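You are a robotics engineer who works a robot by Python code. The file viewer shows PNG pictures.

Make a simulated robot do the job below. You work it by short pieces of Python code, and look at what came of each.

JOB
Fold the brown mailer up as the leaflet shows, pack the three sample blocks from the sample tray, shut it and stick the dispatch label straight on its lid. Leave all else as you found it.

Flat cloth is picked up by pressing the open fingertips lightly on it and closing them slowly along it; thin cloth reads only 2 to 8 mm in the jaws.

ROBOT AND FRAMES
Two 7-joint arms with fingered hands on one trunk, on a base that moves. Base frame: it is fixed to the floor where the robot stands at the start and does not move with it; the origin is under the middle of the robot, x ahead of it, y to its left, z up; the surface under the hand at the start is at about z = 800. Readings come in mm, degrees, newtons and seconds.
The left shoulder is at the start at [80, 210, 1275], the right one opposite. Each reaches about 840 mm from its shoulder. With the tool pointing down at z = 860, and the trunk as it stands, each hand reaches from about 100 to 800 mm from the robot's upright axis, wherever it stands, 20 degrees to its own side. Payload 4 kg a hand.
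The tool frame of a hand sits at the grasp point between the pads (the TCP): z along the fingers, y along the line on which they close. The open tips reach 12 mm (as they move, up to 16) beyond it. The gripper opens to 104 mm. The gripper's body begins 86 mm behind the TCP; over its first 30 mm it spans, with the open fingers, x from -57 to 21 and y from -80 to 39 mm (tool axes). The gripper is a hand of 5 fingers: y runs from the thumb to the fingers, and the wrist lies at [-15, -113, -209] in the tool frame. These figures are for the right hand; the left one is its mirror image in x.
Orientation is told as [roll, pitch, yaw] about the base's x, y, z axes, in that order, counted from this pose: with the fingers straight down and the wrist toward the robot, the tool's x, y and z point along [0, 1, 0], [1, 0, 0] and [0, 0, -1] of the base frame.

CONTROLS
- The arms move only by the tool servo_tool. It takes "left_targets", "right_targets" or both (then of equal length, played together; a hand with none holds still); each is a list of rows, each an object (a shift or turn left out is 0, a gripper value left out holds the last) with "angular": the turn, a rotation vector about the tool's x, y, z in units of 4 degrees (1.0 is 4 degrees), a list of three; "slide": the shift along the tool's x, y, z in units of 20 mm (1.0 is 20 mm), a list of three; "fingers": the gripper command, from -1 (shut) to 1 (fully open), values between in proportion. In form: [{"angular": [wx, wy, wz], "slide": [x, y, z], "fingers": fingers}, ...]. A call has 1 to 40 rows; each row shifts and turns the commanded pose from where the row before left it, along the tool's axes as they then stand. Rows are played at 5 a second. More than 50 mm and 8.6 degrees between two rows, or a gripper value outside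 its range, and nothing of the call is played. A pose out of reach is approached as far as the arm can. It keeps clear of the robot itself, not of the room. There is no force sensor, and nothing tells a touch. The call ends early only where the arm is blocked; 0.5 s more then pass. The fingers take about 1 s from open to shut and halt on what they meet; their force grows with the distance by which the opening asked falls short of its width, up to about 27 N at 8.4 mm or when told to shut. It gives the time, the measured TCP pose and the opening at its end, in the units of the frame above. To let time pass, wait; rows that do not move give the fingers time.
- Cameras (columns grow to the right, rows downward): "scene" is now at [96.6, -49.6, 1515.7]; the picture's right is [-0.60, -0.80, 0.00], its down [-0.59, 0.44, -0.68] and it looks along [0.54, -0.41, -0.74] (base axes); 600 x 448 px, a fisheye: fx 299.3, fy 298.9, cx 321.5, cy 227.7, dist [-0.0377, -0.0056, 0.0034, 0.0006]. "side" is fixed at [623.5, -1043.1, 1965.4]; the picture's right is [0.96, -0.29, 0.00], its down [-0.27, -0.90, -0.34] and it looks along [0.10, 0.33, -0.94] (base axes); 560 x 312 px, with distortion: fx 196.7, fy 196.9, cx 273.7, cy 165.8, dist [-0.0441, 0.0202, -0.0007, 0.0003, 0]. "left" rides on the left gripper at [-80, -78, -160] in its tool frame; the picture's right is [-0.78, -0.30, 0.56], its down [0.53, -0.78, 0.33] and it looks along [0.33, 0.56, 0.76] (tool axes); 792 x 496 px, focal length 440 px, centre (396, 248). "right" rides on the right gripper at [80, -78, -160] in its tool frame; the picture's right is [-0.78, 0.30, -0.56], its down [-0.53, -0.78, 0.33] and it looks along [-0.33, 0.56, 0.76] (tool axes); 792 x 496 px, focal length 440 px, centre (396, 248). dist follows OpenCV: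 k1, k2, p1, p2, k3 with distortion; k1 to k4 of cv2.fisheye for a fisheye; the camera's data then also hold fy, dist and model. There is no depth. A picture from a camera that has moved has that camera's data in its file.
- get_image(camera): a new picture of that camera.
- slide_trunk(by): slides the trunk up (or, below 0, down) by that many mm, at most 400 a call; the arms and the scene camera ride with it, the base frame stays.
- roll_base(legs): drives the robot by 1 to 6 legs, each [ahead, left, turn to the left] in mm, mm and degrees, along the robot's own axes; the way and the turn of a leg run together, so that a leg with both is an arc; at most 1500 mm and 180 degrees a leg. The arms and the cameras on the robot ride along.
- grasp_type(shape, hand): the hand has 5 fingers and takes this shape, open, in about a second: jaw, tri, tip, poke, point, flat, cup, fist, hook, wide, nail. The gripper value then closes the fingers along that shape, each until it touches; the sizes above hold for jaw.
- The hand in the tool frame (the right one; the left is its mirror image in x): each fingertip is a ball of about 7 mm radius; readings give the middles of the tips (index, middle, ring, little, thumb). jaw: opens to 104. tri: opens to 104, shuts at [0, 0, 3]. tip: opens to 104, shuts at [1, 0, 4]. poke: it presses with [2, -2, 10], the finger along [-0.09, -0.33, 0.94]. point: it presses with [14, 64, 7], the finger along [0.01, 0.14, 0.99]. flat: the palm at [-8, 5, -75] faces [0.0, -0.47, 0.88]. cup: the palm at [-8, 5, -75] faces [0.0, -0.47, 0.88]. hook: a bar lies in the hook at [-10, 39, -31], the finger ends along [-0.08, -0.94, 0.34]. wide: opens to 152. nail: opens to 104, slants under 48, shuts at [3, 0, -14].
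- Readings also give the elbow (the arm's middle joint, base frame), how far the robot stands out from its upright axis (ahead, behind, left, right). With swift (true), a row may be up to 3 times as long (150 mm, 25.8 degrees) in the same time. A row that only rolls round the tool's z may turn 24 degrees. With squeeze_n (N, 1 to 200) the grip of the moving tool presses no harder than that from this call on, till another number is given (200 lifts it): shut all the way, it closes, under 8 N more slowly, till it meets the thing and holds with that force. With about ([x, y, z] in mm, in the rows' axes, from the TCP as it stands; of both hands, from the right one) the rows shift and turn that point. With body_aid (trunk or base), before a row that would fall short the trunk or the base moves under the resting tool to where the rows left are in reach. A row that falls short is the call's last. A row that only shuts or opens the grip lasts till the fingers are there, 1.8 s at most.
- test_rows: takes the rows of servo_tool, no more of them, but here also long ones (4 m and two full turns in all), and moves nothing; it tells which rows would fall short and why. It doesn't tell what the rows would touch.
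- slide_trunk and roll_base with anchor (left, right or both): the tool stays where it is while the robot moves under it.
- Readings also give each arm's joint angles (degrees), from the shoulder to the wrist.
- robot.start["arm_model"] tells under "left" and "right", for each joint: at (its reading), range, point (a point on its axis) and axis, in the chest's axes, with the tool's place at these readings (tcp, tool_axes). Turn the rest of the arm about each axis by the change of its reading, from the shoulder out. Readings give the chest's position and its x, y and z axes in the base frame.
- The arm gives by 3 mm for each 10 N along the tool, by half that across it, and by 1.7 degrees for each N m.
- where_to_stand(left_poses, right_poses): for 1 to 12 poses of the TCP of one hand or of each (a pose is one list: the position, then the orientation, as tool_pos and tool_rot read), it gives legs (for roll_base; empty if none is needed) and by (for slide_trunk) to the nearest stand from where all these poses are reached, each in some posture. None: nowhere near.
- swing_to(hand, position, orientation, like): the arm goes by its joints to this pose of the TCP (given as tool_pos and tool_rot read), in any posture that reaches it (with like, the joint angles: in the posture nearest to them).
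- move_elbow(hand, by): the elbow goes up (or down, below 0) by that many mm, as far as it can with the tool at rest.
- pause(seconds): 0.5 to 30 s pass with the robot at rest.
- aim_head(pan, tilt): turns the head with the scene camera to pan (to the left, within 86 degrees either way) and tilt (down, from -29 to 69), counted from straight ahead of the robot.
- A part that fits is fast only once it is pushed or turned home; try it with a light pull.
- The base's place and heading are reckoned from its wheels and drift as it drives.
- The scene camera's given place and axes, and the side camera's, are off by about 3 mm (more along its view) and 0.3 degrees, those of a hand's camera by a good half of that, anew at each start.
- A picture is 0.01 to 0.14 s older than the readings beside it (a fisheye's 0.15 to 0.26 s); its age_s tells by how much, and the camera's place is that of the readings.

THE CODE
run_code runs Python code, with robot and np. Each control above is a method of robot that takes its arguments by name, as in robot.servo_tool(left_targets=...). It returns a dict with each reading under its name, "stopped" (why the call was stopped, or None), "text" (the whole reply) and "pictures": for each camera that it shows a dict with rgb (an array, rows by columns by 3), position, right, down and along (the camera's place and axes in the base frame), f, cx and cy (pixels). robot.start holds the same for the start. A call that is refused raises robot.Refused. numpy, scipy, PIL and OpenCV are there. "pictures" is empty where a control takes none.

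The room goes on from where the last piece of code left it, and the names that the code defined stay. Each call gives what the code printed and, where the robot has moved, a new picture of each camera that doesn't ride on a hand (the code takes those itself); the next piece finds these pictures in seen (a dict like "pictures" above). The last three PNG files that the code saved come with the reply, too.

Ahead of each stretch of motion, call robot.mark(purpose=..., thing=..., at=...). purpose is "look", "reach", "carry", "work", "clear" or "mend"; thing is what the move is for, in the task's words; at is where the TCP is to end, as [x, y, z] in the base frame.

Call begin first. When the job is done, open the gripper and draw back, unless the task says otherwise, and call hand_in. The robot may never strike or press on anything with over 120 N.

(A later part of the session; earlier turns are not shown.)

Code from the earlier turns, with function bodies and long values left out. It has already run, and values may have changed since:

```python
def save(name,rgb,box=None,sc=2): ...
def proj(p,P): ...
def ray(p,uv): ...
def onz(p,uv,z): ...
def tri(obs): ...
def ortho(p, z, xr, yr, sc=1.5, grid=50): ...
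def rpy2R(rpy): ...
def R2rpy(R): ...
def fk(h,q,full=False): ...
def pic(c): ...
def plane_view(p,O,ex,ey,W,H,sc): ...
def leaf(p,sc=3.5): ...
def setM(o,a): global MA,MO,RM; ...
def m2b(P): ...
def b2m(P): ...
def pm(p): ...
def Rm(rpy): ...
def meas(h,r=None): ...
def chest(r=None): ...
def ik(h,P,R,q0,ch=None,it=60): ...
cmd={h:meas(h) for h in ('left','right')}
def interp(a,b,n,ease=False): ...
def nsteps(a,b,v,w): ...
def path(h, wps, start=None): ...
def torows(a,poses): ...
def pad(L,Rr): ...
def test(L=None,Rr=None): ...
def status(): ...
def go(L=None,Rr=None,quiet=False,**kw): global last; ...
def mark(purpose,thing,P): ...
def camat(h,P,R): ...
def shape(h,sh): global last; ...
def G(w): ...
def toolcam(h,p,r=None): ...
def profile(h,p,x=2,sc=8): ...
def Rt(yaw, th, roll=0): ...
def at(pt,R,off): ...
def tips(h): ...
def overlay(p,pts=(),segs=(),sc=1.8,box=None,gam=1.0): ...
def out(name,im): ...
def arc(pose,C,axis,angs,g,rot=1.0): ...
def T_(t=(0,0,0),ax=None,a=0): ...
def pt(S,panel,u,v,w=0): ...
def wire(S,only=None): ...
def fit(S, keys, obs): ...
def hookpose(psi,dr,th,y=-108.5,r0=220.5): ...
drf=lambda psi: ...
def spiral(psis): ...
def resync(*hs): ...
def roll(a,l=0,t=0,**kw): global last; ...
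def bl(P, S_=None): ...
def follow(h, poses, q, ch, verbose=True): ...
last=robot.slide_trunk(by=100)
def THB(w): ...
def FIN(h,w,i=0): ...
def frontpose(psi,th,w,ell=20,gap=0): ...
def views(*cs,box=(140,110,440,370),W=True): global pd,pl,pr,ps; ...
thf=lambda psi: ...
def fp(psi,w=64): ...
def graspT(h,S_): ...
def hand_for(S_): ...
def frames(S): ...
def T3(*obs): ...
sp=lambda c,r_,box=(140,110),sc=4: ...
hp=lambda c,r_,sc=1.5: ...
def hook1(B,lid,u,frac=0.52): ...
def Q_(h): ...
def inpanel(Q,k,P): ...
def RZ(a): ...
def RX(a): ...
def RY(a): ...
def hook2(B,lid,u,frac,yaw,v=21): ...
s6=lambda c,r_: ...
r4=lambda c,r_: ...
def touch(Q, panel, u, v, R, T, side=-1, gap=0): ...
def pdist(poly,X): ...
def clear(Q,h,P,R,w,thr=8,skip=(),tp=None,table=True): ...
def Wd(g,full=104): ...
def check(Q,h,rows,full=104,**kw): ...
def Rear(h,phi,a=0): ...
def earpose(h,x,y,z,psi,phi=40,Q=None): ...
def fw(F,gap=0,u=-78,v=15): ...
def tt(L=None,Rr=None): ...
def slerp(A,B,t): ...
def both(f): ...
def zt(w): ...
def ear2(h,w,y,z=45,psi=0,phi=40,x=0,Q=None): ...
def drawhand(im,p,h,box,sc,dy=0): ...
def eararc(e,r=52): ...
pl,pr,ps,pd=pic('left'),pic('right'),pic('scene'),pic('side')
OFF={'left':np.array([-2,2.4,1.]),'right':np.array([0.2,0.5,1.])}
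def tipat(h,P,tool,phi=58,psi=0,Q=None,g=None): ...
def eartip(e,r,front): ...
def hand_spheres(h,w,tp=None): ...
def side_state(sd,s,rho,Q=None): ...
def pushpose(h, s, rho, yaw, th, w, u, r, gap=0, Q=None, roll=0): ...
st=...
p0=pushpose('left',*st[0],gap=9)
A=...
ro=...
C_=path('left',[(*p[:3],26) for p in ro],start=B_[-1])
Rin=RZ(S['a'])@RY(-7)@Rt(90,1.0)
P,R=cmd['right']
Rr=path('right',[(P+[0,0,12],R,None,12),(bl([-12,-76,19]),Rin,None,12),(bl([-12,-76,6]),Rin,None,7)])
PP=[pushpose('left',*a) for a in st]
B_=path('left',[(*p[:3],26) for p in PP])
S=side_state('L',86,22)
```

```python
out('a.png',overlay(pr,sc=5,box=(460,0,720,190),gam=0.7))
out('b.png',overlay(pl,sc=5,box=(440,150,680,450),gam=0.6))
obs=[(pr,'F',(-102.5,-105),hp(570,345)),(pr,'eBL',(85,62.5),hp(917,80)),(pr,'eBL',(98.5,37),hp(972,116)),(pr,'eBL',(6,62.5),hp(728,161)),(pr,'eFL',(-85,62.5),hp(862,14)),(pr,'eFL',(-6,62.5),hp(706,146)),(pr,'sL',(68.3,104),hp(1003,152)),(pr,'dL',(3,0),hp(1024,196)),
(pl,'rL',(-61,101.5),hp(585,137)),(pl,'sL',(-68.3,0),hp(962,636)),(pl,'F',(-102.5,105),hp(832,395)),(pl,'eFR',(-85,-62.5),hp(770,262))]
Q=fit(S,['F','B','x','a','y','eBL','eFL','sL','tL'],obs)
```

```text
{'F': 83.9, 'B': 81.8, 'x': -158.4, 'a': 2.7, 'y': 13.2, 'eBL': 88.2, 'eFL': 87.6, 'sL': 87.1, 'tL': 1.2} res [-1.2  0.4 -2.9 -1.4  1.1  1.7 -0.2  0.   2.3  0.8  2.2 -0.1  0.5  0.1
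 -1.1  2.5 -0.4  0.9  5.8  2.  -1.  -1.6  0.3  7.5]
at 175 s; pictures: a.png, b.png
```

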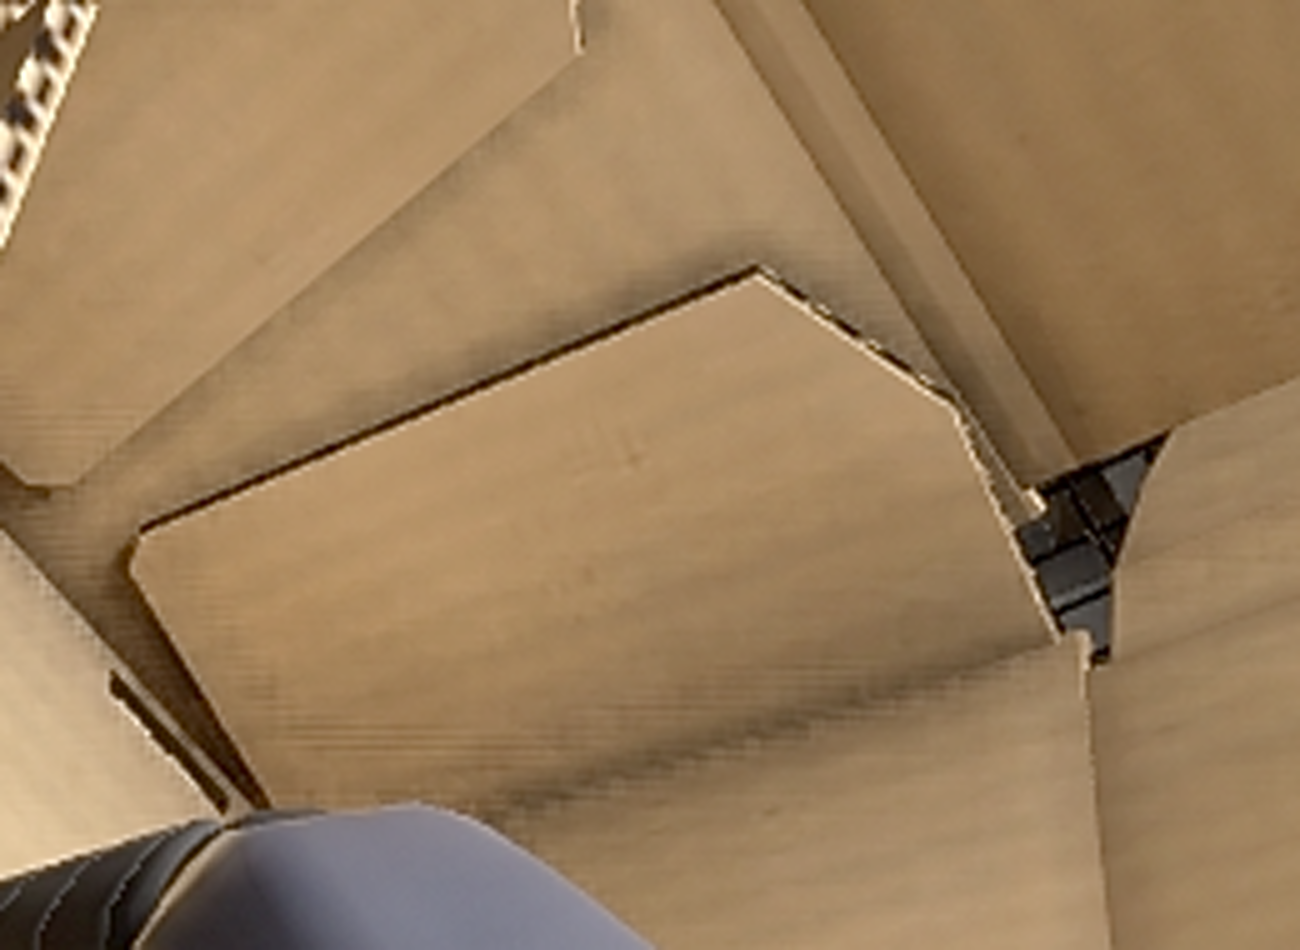

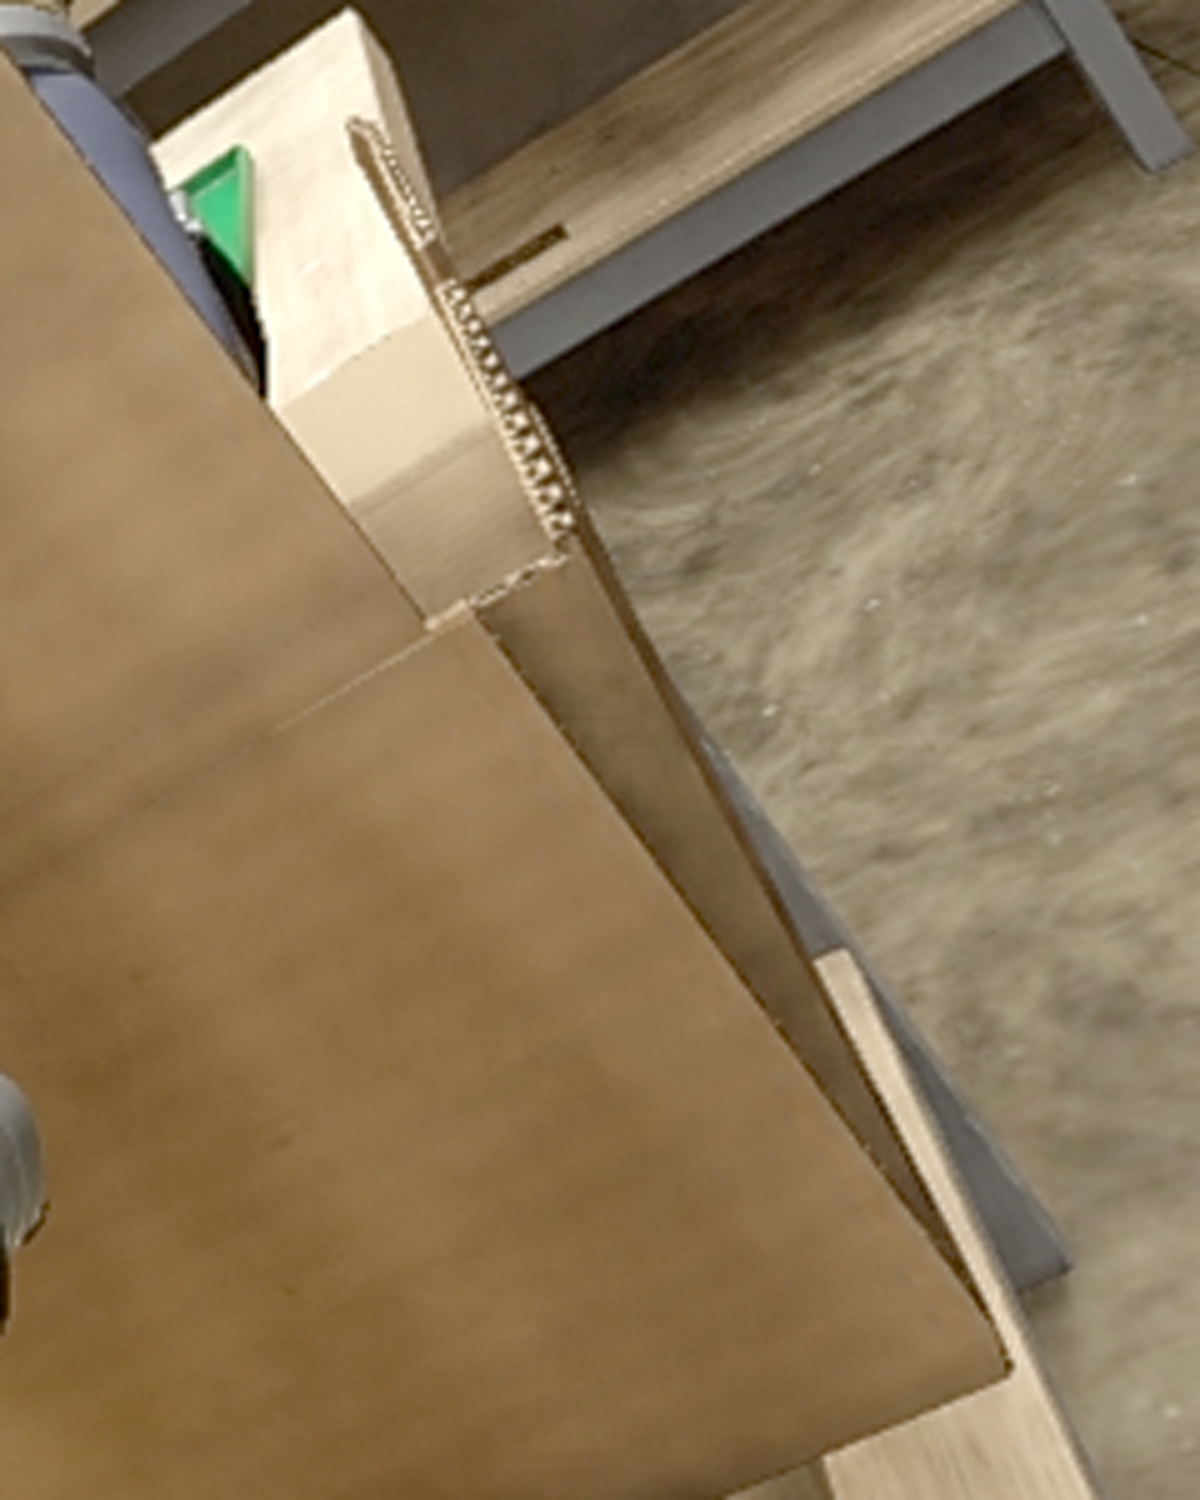

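```python
S=Q; S.update(tL=12,rL=12,x=-157.3,y=14)
ro=[pushpose('left',90,rho,-88,th,w,-20,146) for rho,th,w in [(30,42,56),(50,38,52),(70,33,48),(90,28,44),(112,22,42),(135,13,40),(158,7,30),(176,4,14)]]
C_=path('left',[(*p[:3],18) for p in ro]); print(len(C_),tt(C_))
print(b2m(last['left_elbow']).round())
follow('left',[p[:2] for p in ro[1::2]],Q_('left'),chest());
for q0 in ([-60,-20,50,80,-100,75,100],[-40,0,45,80,-130,85,100],[-25,6,34,94,40,-88,-84]):
    q,e,ea=ik('left',*cmd['left'],q0); print(q.round(),round(e,1),(chest()[0]+chest()[1]@fk('left',q,True)[2][3]).round())
```

```text
9 left hand would fall short: row 9 (row 9: joint 1 at its end (1 is at the shoulder); short by 4.0 mm and 3.0 degrees; another posture of the arm reaches the last pose; with body_aid the robot looks for a place from which the rows are in reach)
[-419.  485. 1146.]
l [-176.  123.  923.] [-106  -66   62   90  -27   55   69] miss 0.1 elbow [-413.  485. 1140.] wrist [-179.  341. 1018.]
l [-175.  106.  907.] [-107  -62   67   95  -50   50   88] miss 0.1 elbow [-412.  474. 1117.] wrist [-176.  305. 1039.]
l [-175.  109.  886.] [-107  -46   81  100  -90   65  114] miss 0.3 elbow [-427.  427. 1047.] wrist [-173.  267. 1064.]
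l [-175.  113.  873.] [-107  -42   82  102 -103   71  123] miss 28.6 elbow [-431.  414. 1034.] wrist [-181.  250. 1065.]
[-100.  -24.  109.   83.  -77.   98.   90.] 0.0 [-469.  332.  977.]
[ 39.  12. -13.  83. -96. 115.  91.] 0.0 [-438.  245.  956.]
[  38.   12.  -11.   83.   83. -115.  -89.] 0.0 [-437.  243.  956.]
at 175 s; pictures: scene, side
```

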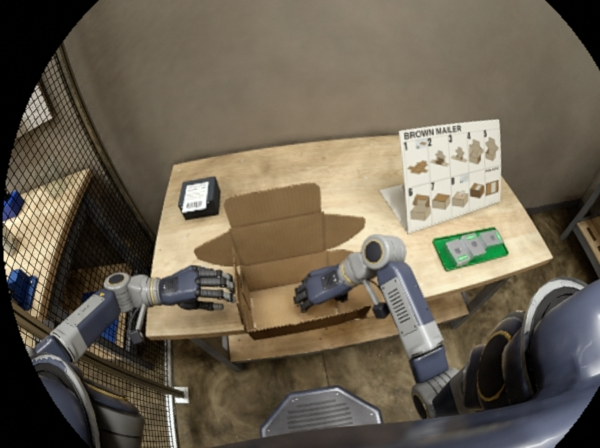

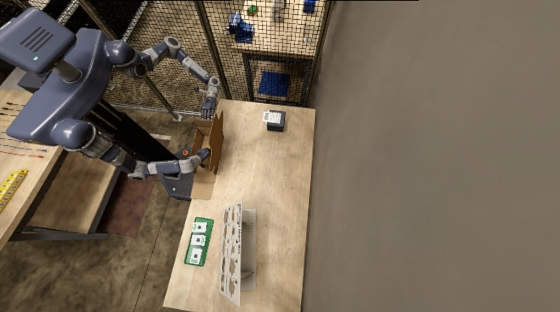

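```python
ro=[pushpose('left',90,rho,-88,th,w,-20,146) for rho,th,w in [(30,42,56),(50,38,54),(70,33,50),(90,28,46),(112,22,44),(135,15,42),(158,11,30),(176,10,14)]]
C_=path('left',[(*p[:3],18) for p in ro]); print(len(C_),tt(C_))
C1=path('left',[(*p[:3],15) for p in ro[:6]])
mark('work','left roll-over of the mailer',C1[-1][0])
go(C1); print(last['left_fingertips'],inpanel(S,'base',tips('left')).round())
S=side_state('L',90,135)
views('left','right','scene',box=(140,160,440,420))
```

```text
8 every row is in reach
left pos [-177.   110.5  886.6] rpy [  0.1 -14.9 -85. ] err [-2.   1.   2.2] [ 0.1 -0.1  0.3] w 43.8 wide q [-106  -53   75   99  -81   57  110]
right pos [-163.   -59.8  814.9] rpy [-7.1 -0.5 93.1] err [1.6 0.9 6.9] [-0.5 -0.1  0.1] w 78.1 wide q [ 25   6 -34  94  40 -88 -84]
[[-5.8, 30.7, 3.9], [10.9, 29.5, 4.2], [27.3, 29.7, -0.5], [41.0, 31.0, -12.1], [0.2, -30.2, 3.2]] [[-20.  66.  89.]
 [ -3.  68.  88.]
 [ 13.  70.  93.]
 [ 27.  72. 104.]
 [-16. 126.  74.]]
at 177 s; pictures: scene, side, a.png, b.png, c.png
```

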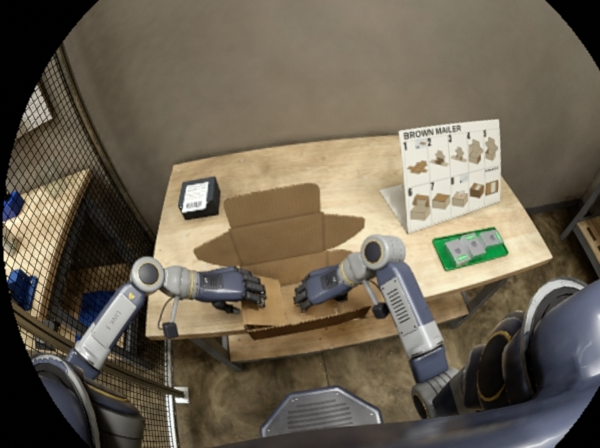

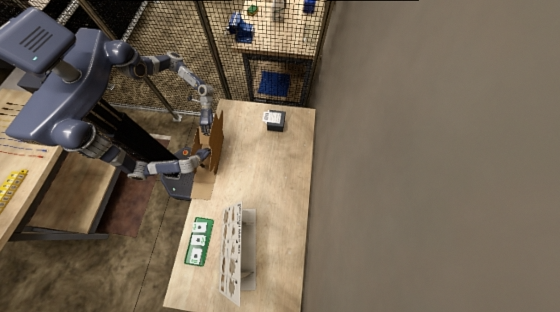

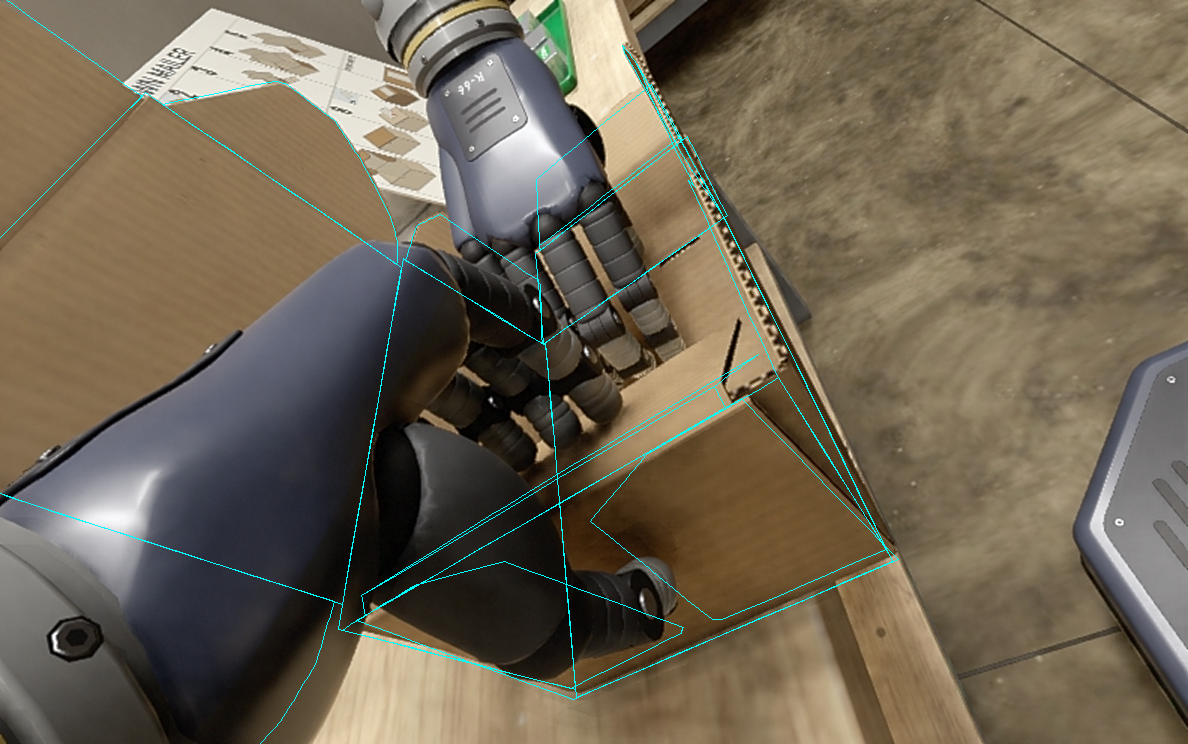

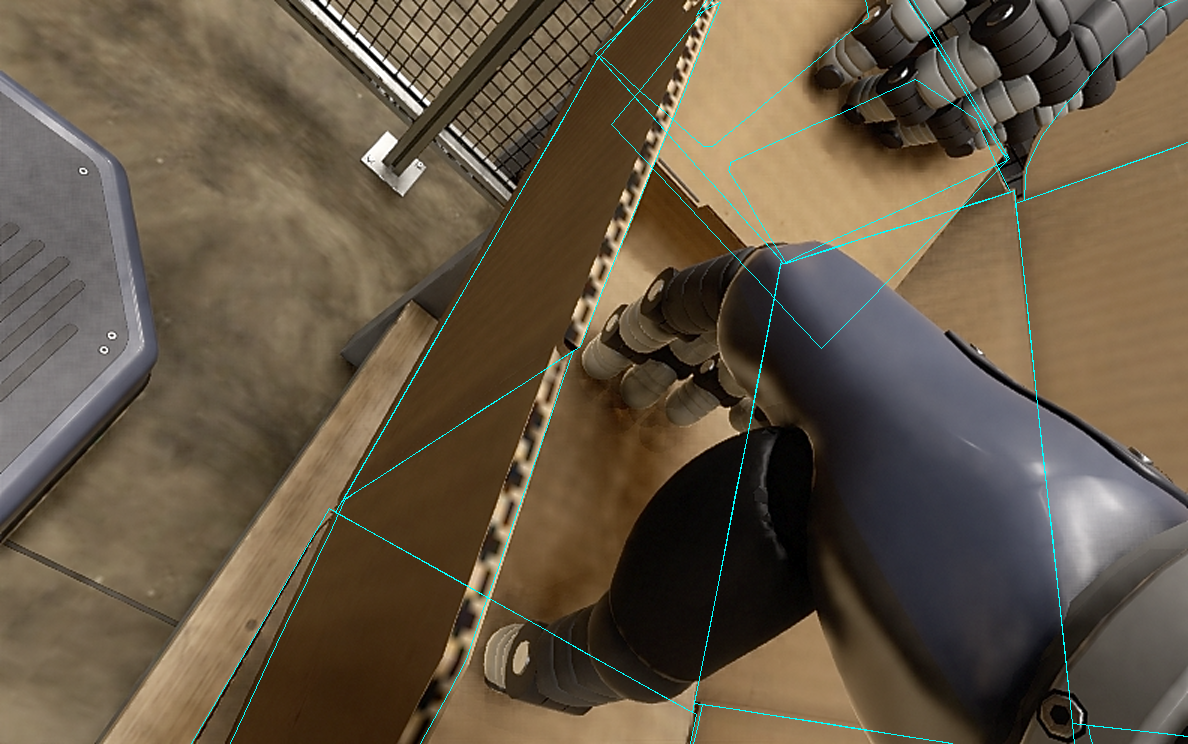

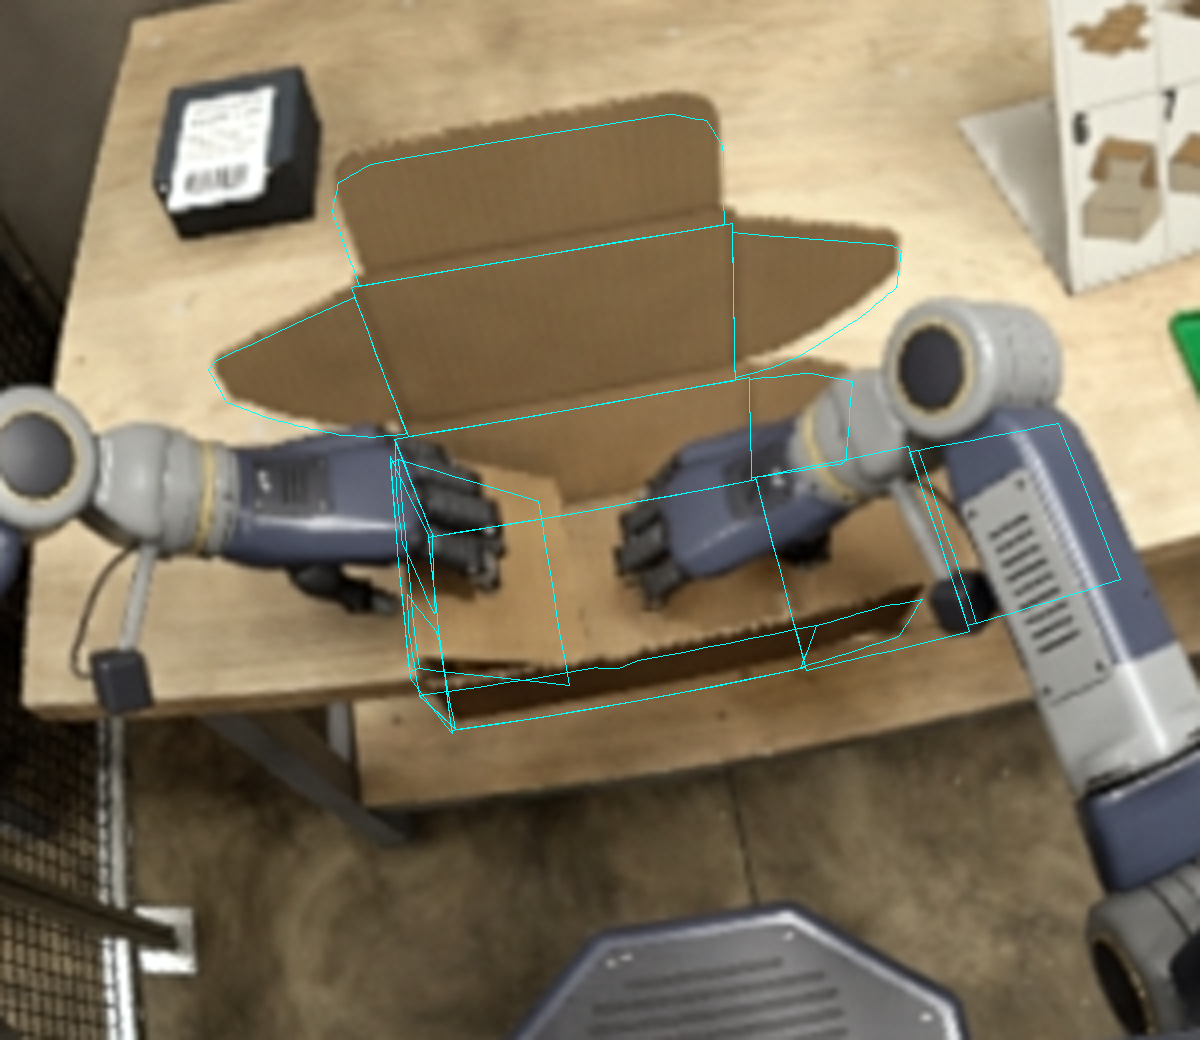

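```python
def wallpose(h,y,z,th,w,x=-14,yaw=88,Q=None):
    Q=Q or S; sg=1 if h=='left' else -1
    return bl([x,sg*y,z],Q)-OFF[h],Rt(-sg*yaw+Q['a'],th),w/152*2-1
print(inpanel(S,'base',meas('left')[0]).round(1))
C2=[wallpose('left',y,z,th,w) for y,z,th,w in [(96,80,14,36),(98,76,13,29),(100,73,12,22),(102,71,11,14),(104,70,10,6),(105.5,70,10,0),(105.5,70,10,0),(105.5,70,10,0)]]
print(tt(C2))
mark('work','left roll-over of the mailer',C2[-1][0])
go(C2); print(last['left_fingertips'],inpanel(S,'base',tips('left')).round())
S=side_state('L',90,180)
views('left','right','scene',box=(140,160,440,420))
```

```text
[[-15.   97.4  84.6]]
every row is in reach
left pos [-175.4  115.7  873.9] rpy [  0.2 -10.2 -85.7] err [-1.  -0.6  2.9] [-0.2 -0.2 -0.4] w 30.0 wide q [-107  -46   80   99  -93   65  114]
right pos [-162.7  -59.4  814.9] rpy [-7.3 -0.7 92.9] err [1.8 1.3 6.9] [-0.3 -0.3 -0.1] w 78.0 wide q [ 25   6 -34  94  40 -88 -84]
[[-6.4, 21.8, 4.3], [10.9, 22.8, 4.0], [26.4, 22.8, 0.1], [42.2, 20.7, -11.7], [-1.2, -14.8, 0.9]] [[-19.  80.  72.]
 [ -2.  80.  72.]
 [ 14.  81.  76.]
 [ 29.  85.  87.]
 [-15. 117.  68.]]
at 179 s; pictures: scene, side, a.png, b.png, c.png
```

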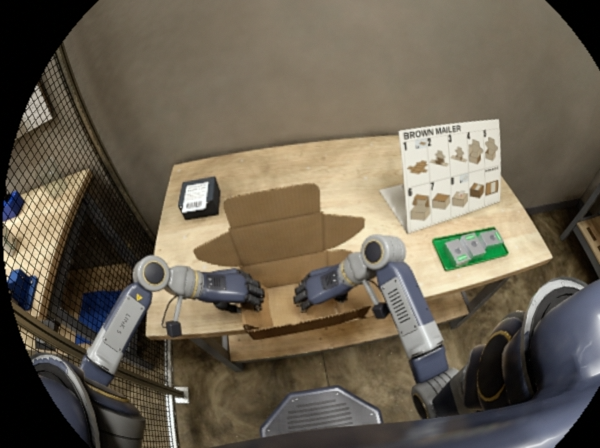

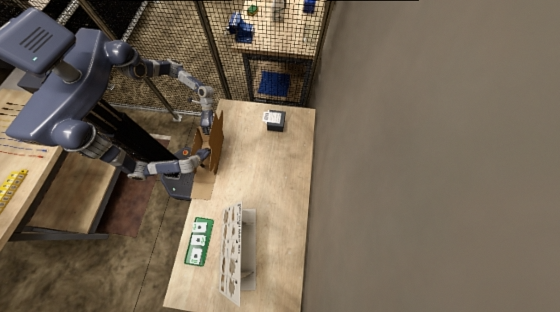

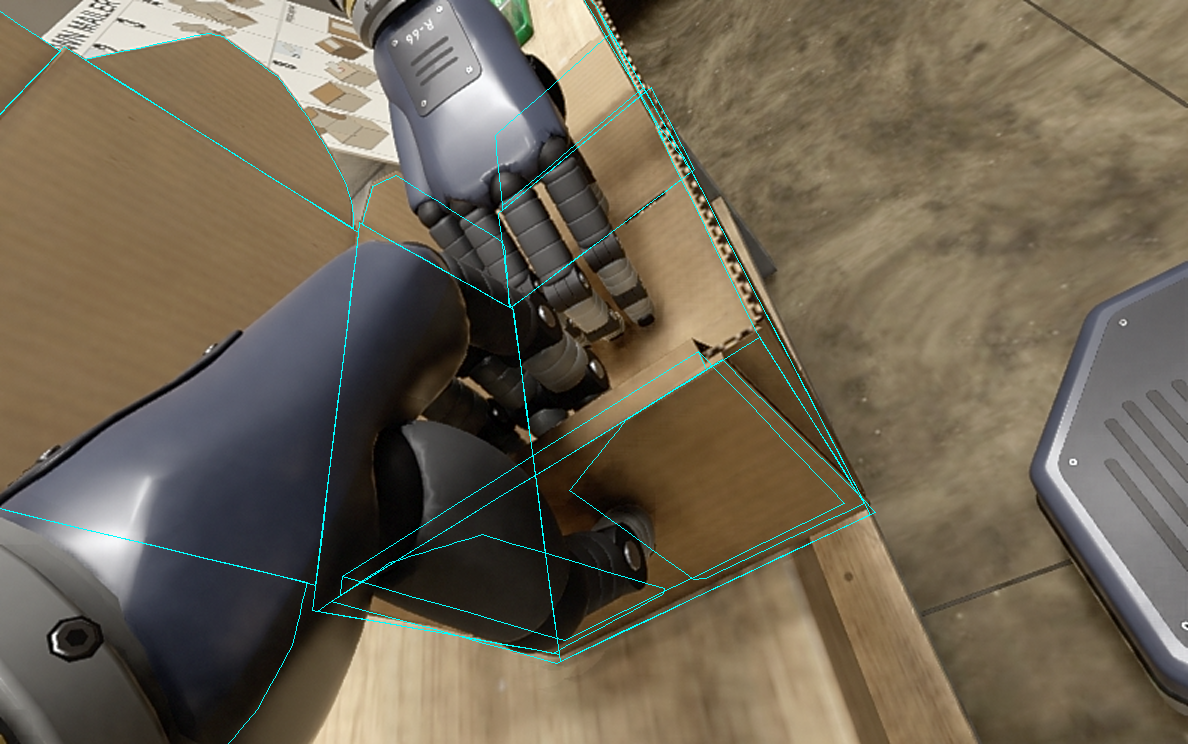

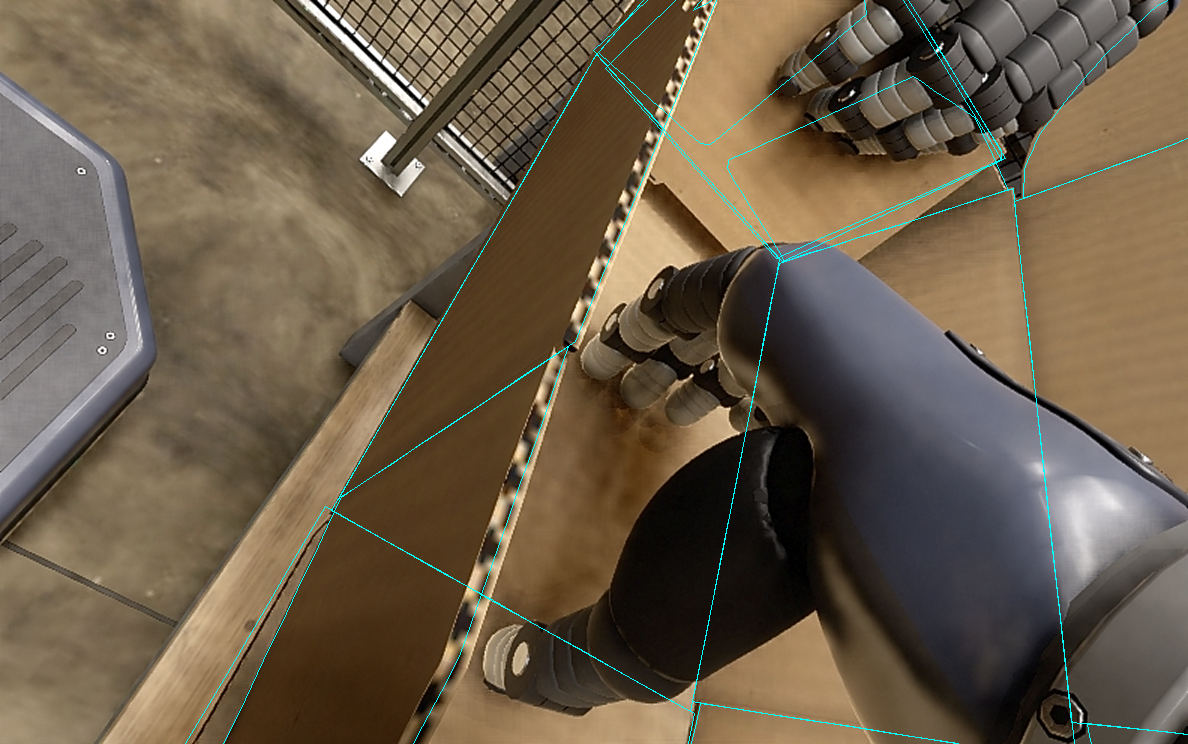

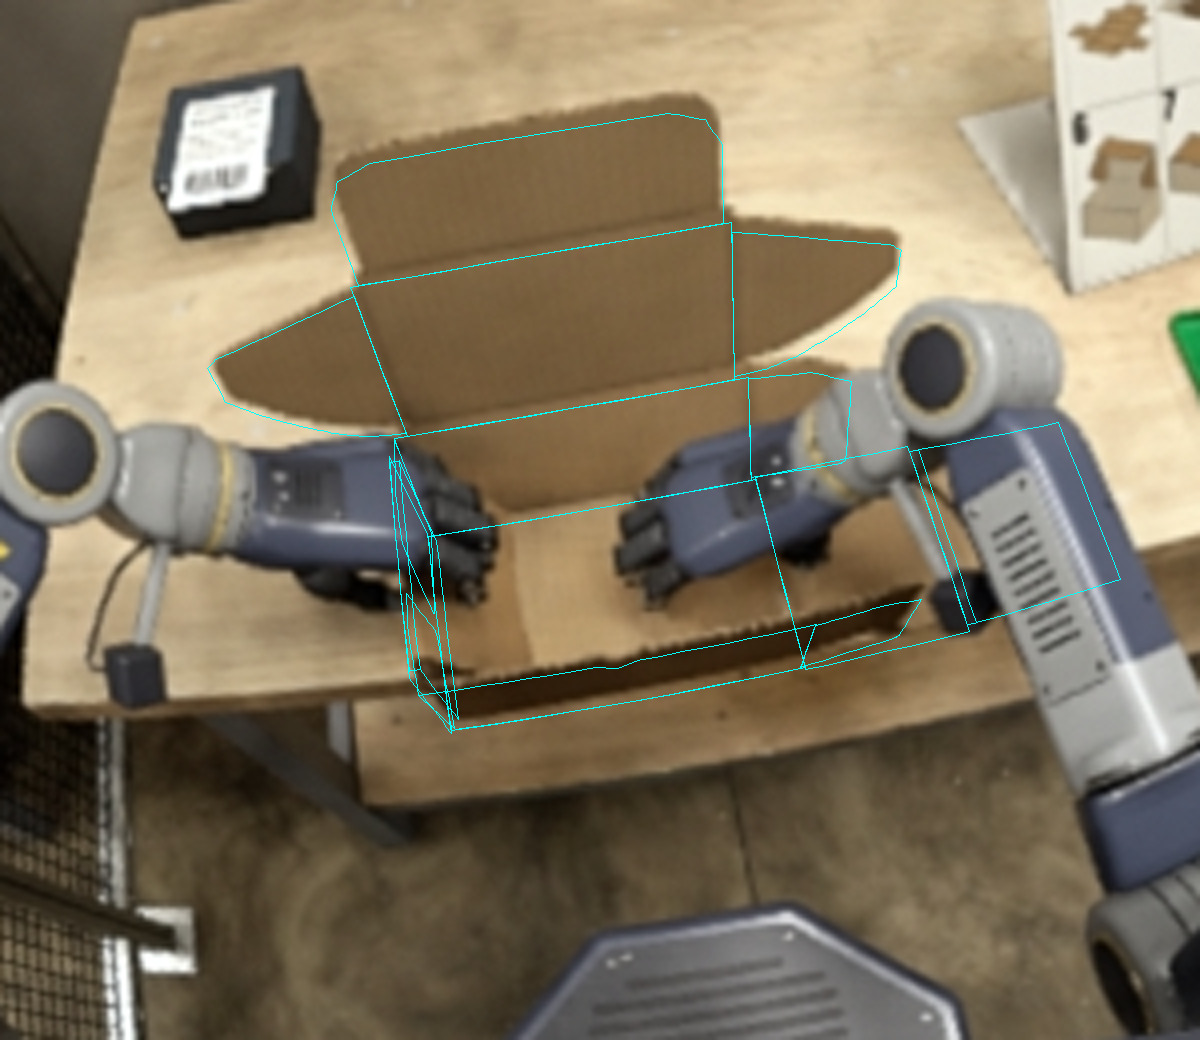

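```python
last=robot.pause(seconds=1.5); status(); print(last['left_fingertips'],inpanel(S,'base',tips('left')).round())
views('left','right','scene',box=(140,160,440,420),W=False)
```

```text
left pos [-175.3  116.3  873.8] rpy [  0.3 -10.2 -85.6] err [-1.  -0.1  2.8] [-0.2 -0.3 -0.3] w 23.8 wide q [-107  -46   80   99  -93   65  114]
right pos [-164.   -59.8  813.3] rpy [-7.1 -0.5 93. ] err [0.6 0.9 5.3] [-0.5 -0.1 -0. ] w 78.6 wide q [ 25   6 -34  94  40 -88 -83]
[[-5.5, 19.9, 4.4], [10.1, 20.6, 3.6], [28.1, 20.9, -0.1], [42.0, 18.4, -12.1], [-1.0, -12.4, 0.6]] [[-18.  82.  71.]
 [ -2.  82.  72.]
 [ 16.  83.  76.]
 [ 29.  88.  87.]
 [-14. 115.  69.]]
at 181 s; pictures: scene, side, a.png, b.png, c.png
```

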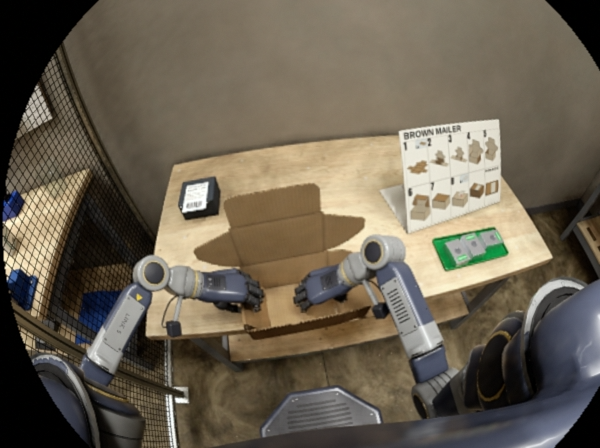

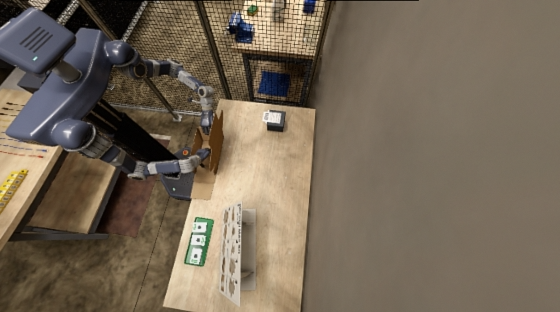

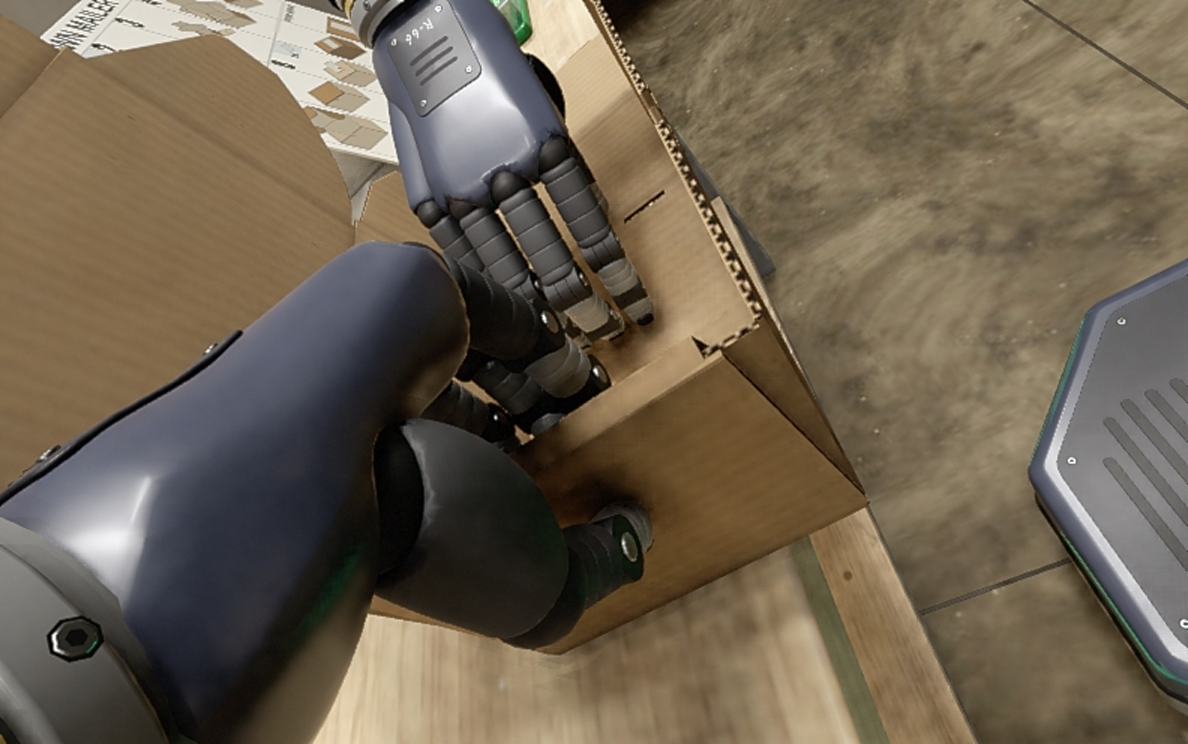

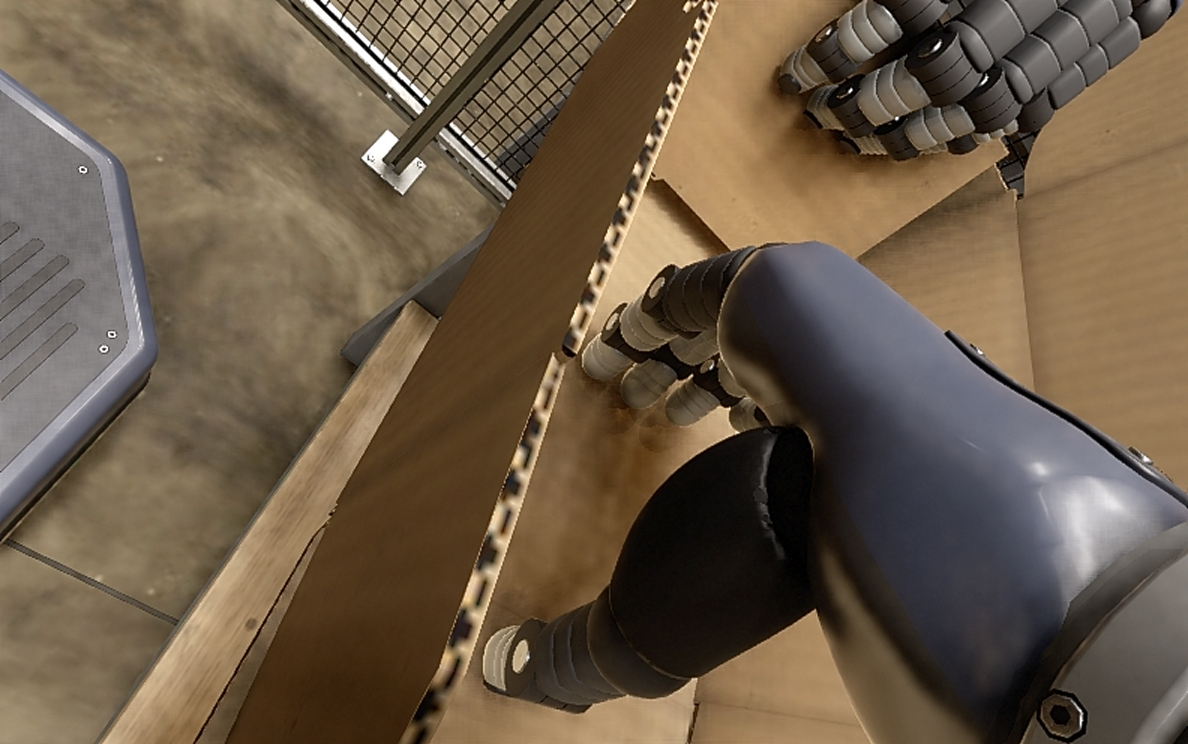

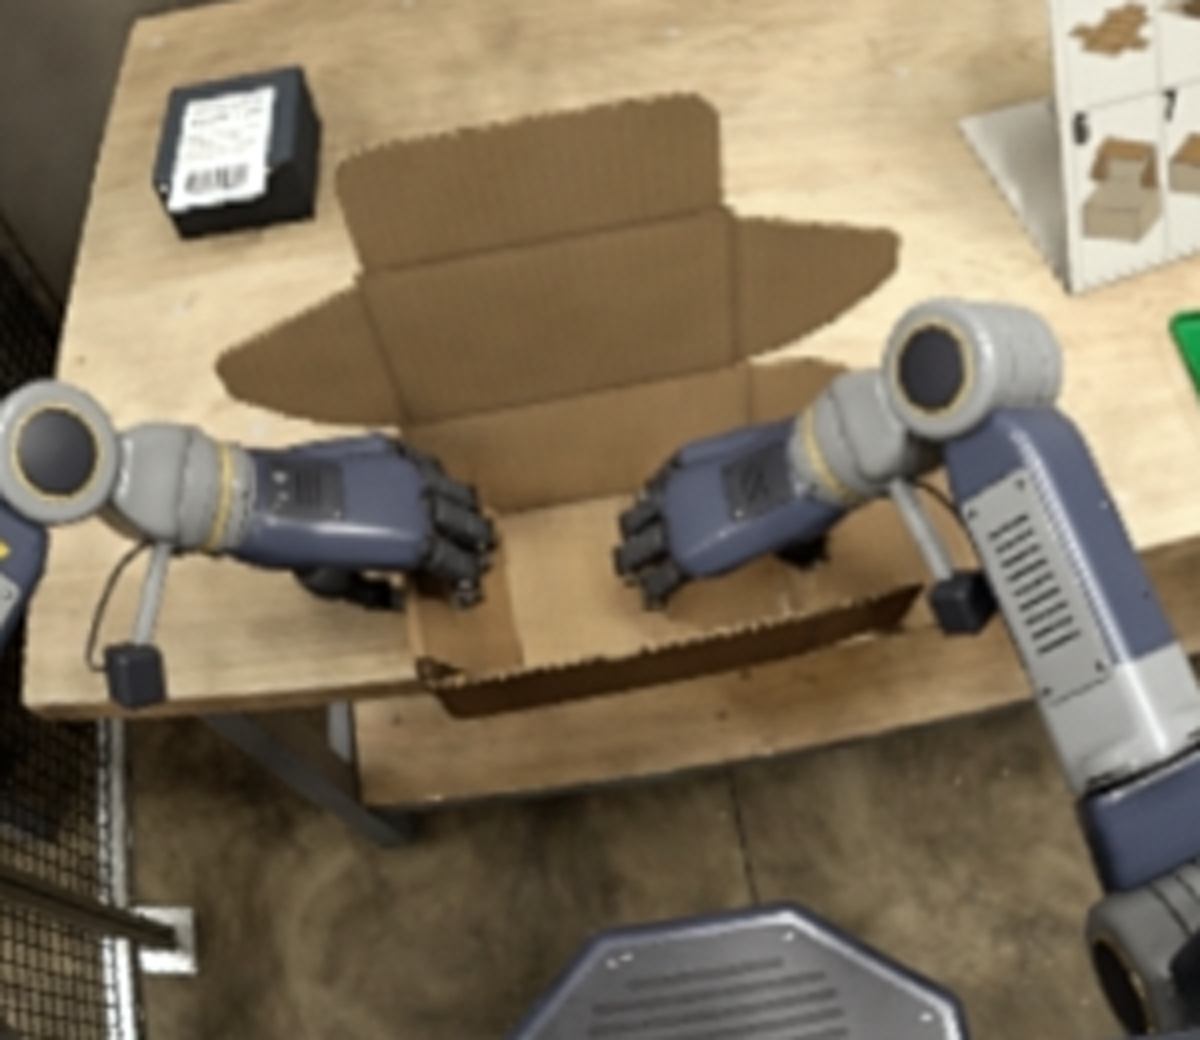

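```python
S=side_state('L',90,156)
out('a.png',overlay(pr,sc=6,box=(400,40,700,200),gam=0.7))
out('b.png',overlay(pl,sc=8,box=(400,180,560,300),gam=0.7))
out('c.png',overlay(pr,segs=wire(S,('rL','tL','sL','base','B')),sc=6,box=(400,40,700,200),gam=0.7))
print(last['text'][:1500])
```

```text
time: 180.9
left_tool_pos: [403.7, -308.8, 873.8]
left_tool_rot: [0.3, -10.2, -110.1]
left_grip_width: 23.8
left_shape: wide
left_fingertips: [[-5.5, 19.9, 4.4], [10.1, 20.6, 3.6], [28.1, 20.9, -0.1], [42.0, 18.4, -12.1], [-1.0, -12.4, 0.6]]
left_joint angles: [-106.7, -46.0, 80.4, 99.2, -93.0, 65.4, 114.1]
left_elbow: [304.2, 77.8, 1047.9]
right_tool_pos: [341.0, -473.7, 813.3]
right_tool_rot: [-7.1, -0.5, 68.5]
right_grip_width: 78.6
right_shape: wide
right_fingertips: [[5.6, 46.9, 3.6], [-11.2, 47.1, 3.4], [-28.3, 48.3, 0.6], [-43.0, 47.9, -14.7], [-0.1, -47.7, 3.5]]
right_joint angles: [24.9, 5.9, -33.7, 94.5, 39.7, -87.7, -83.4]
right_elbow: [5.3, -502.1, 954.3]
trunk travel left (down, up): [-630.0, 210.0]
robot x, y, heading: [15.0, -257.9, -24.0]
stands out: [435.0, 270.0, 502.0, 296.0]
chest position: [16.7, -259.5, 1253.7]
chest axes: [[0.9131, -0.4077, -0.0002], [0.4077, 0.9131, -0.0002], [0.0002, 0.0001, 1.0]]
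head pan, tilt: [-10.0, 52.0]
at 181 s; pictures: a.png, b.png, c.png
```

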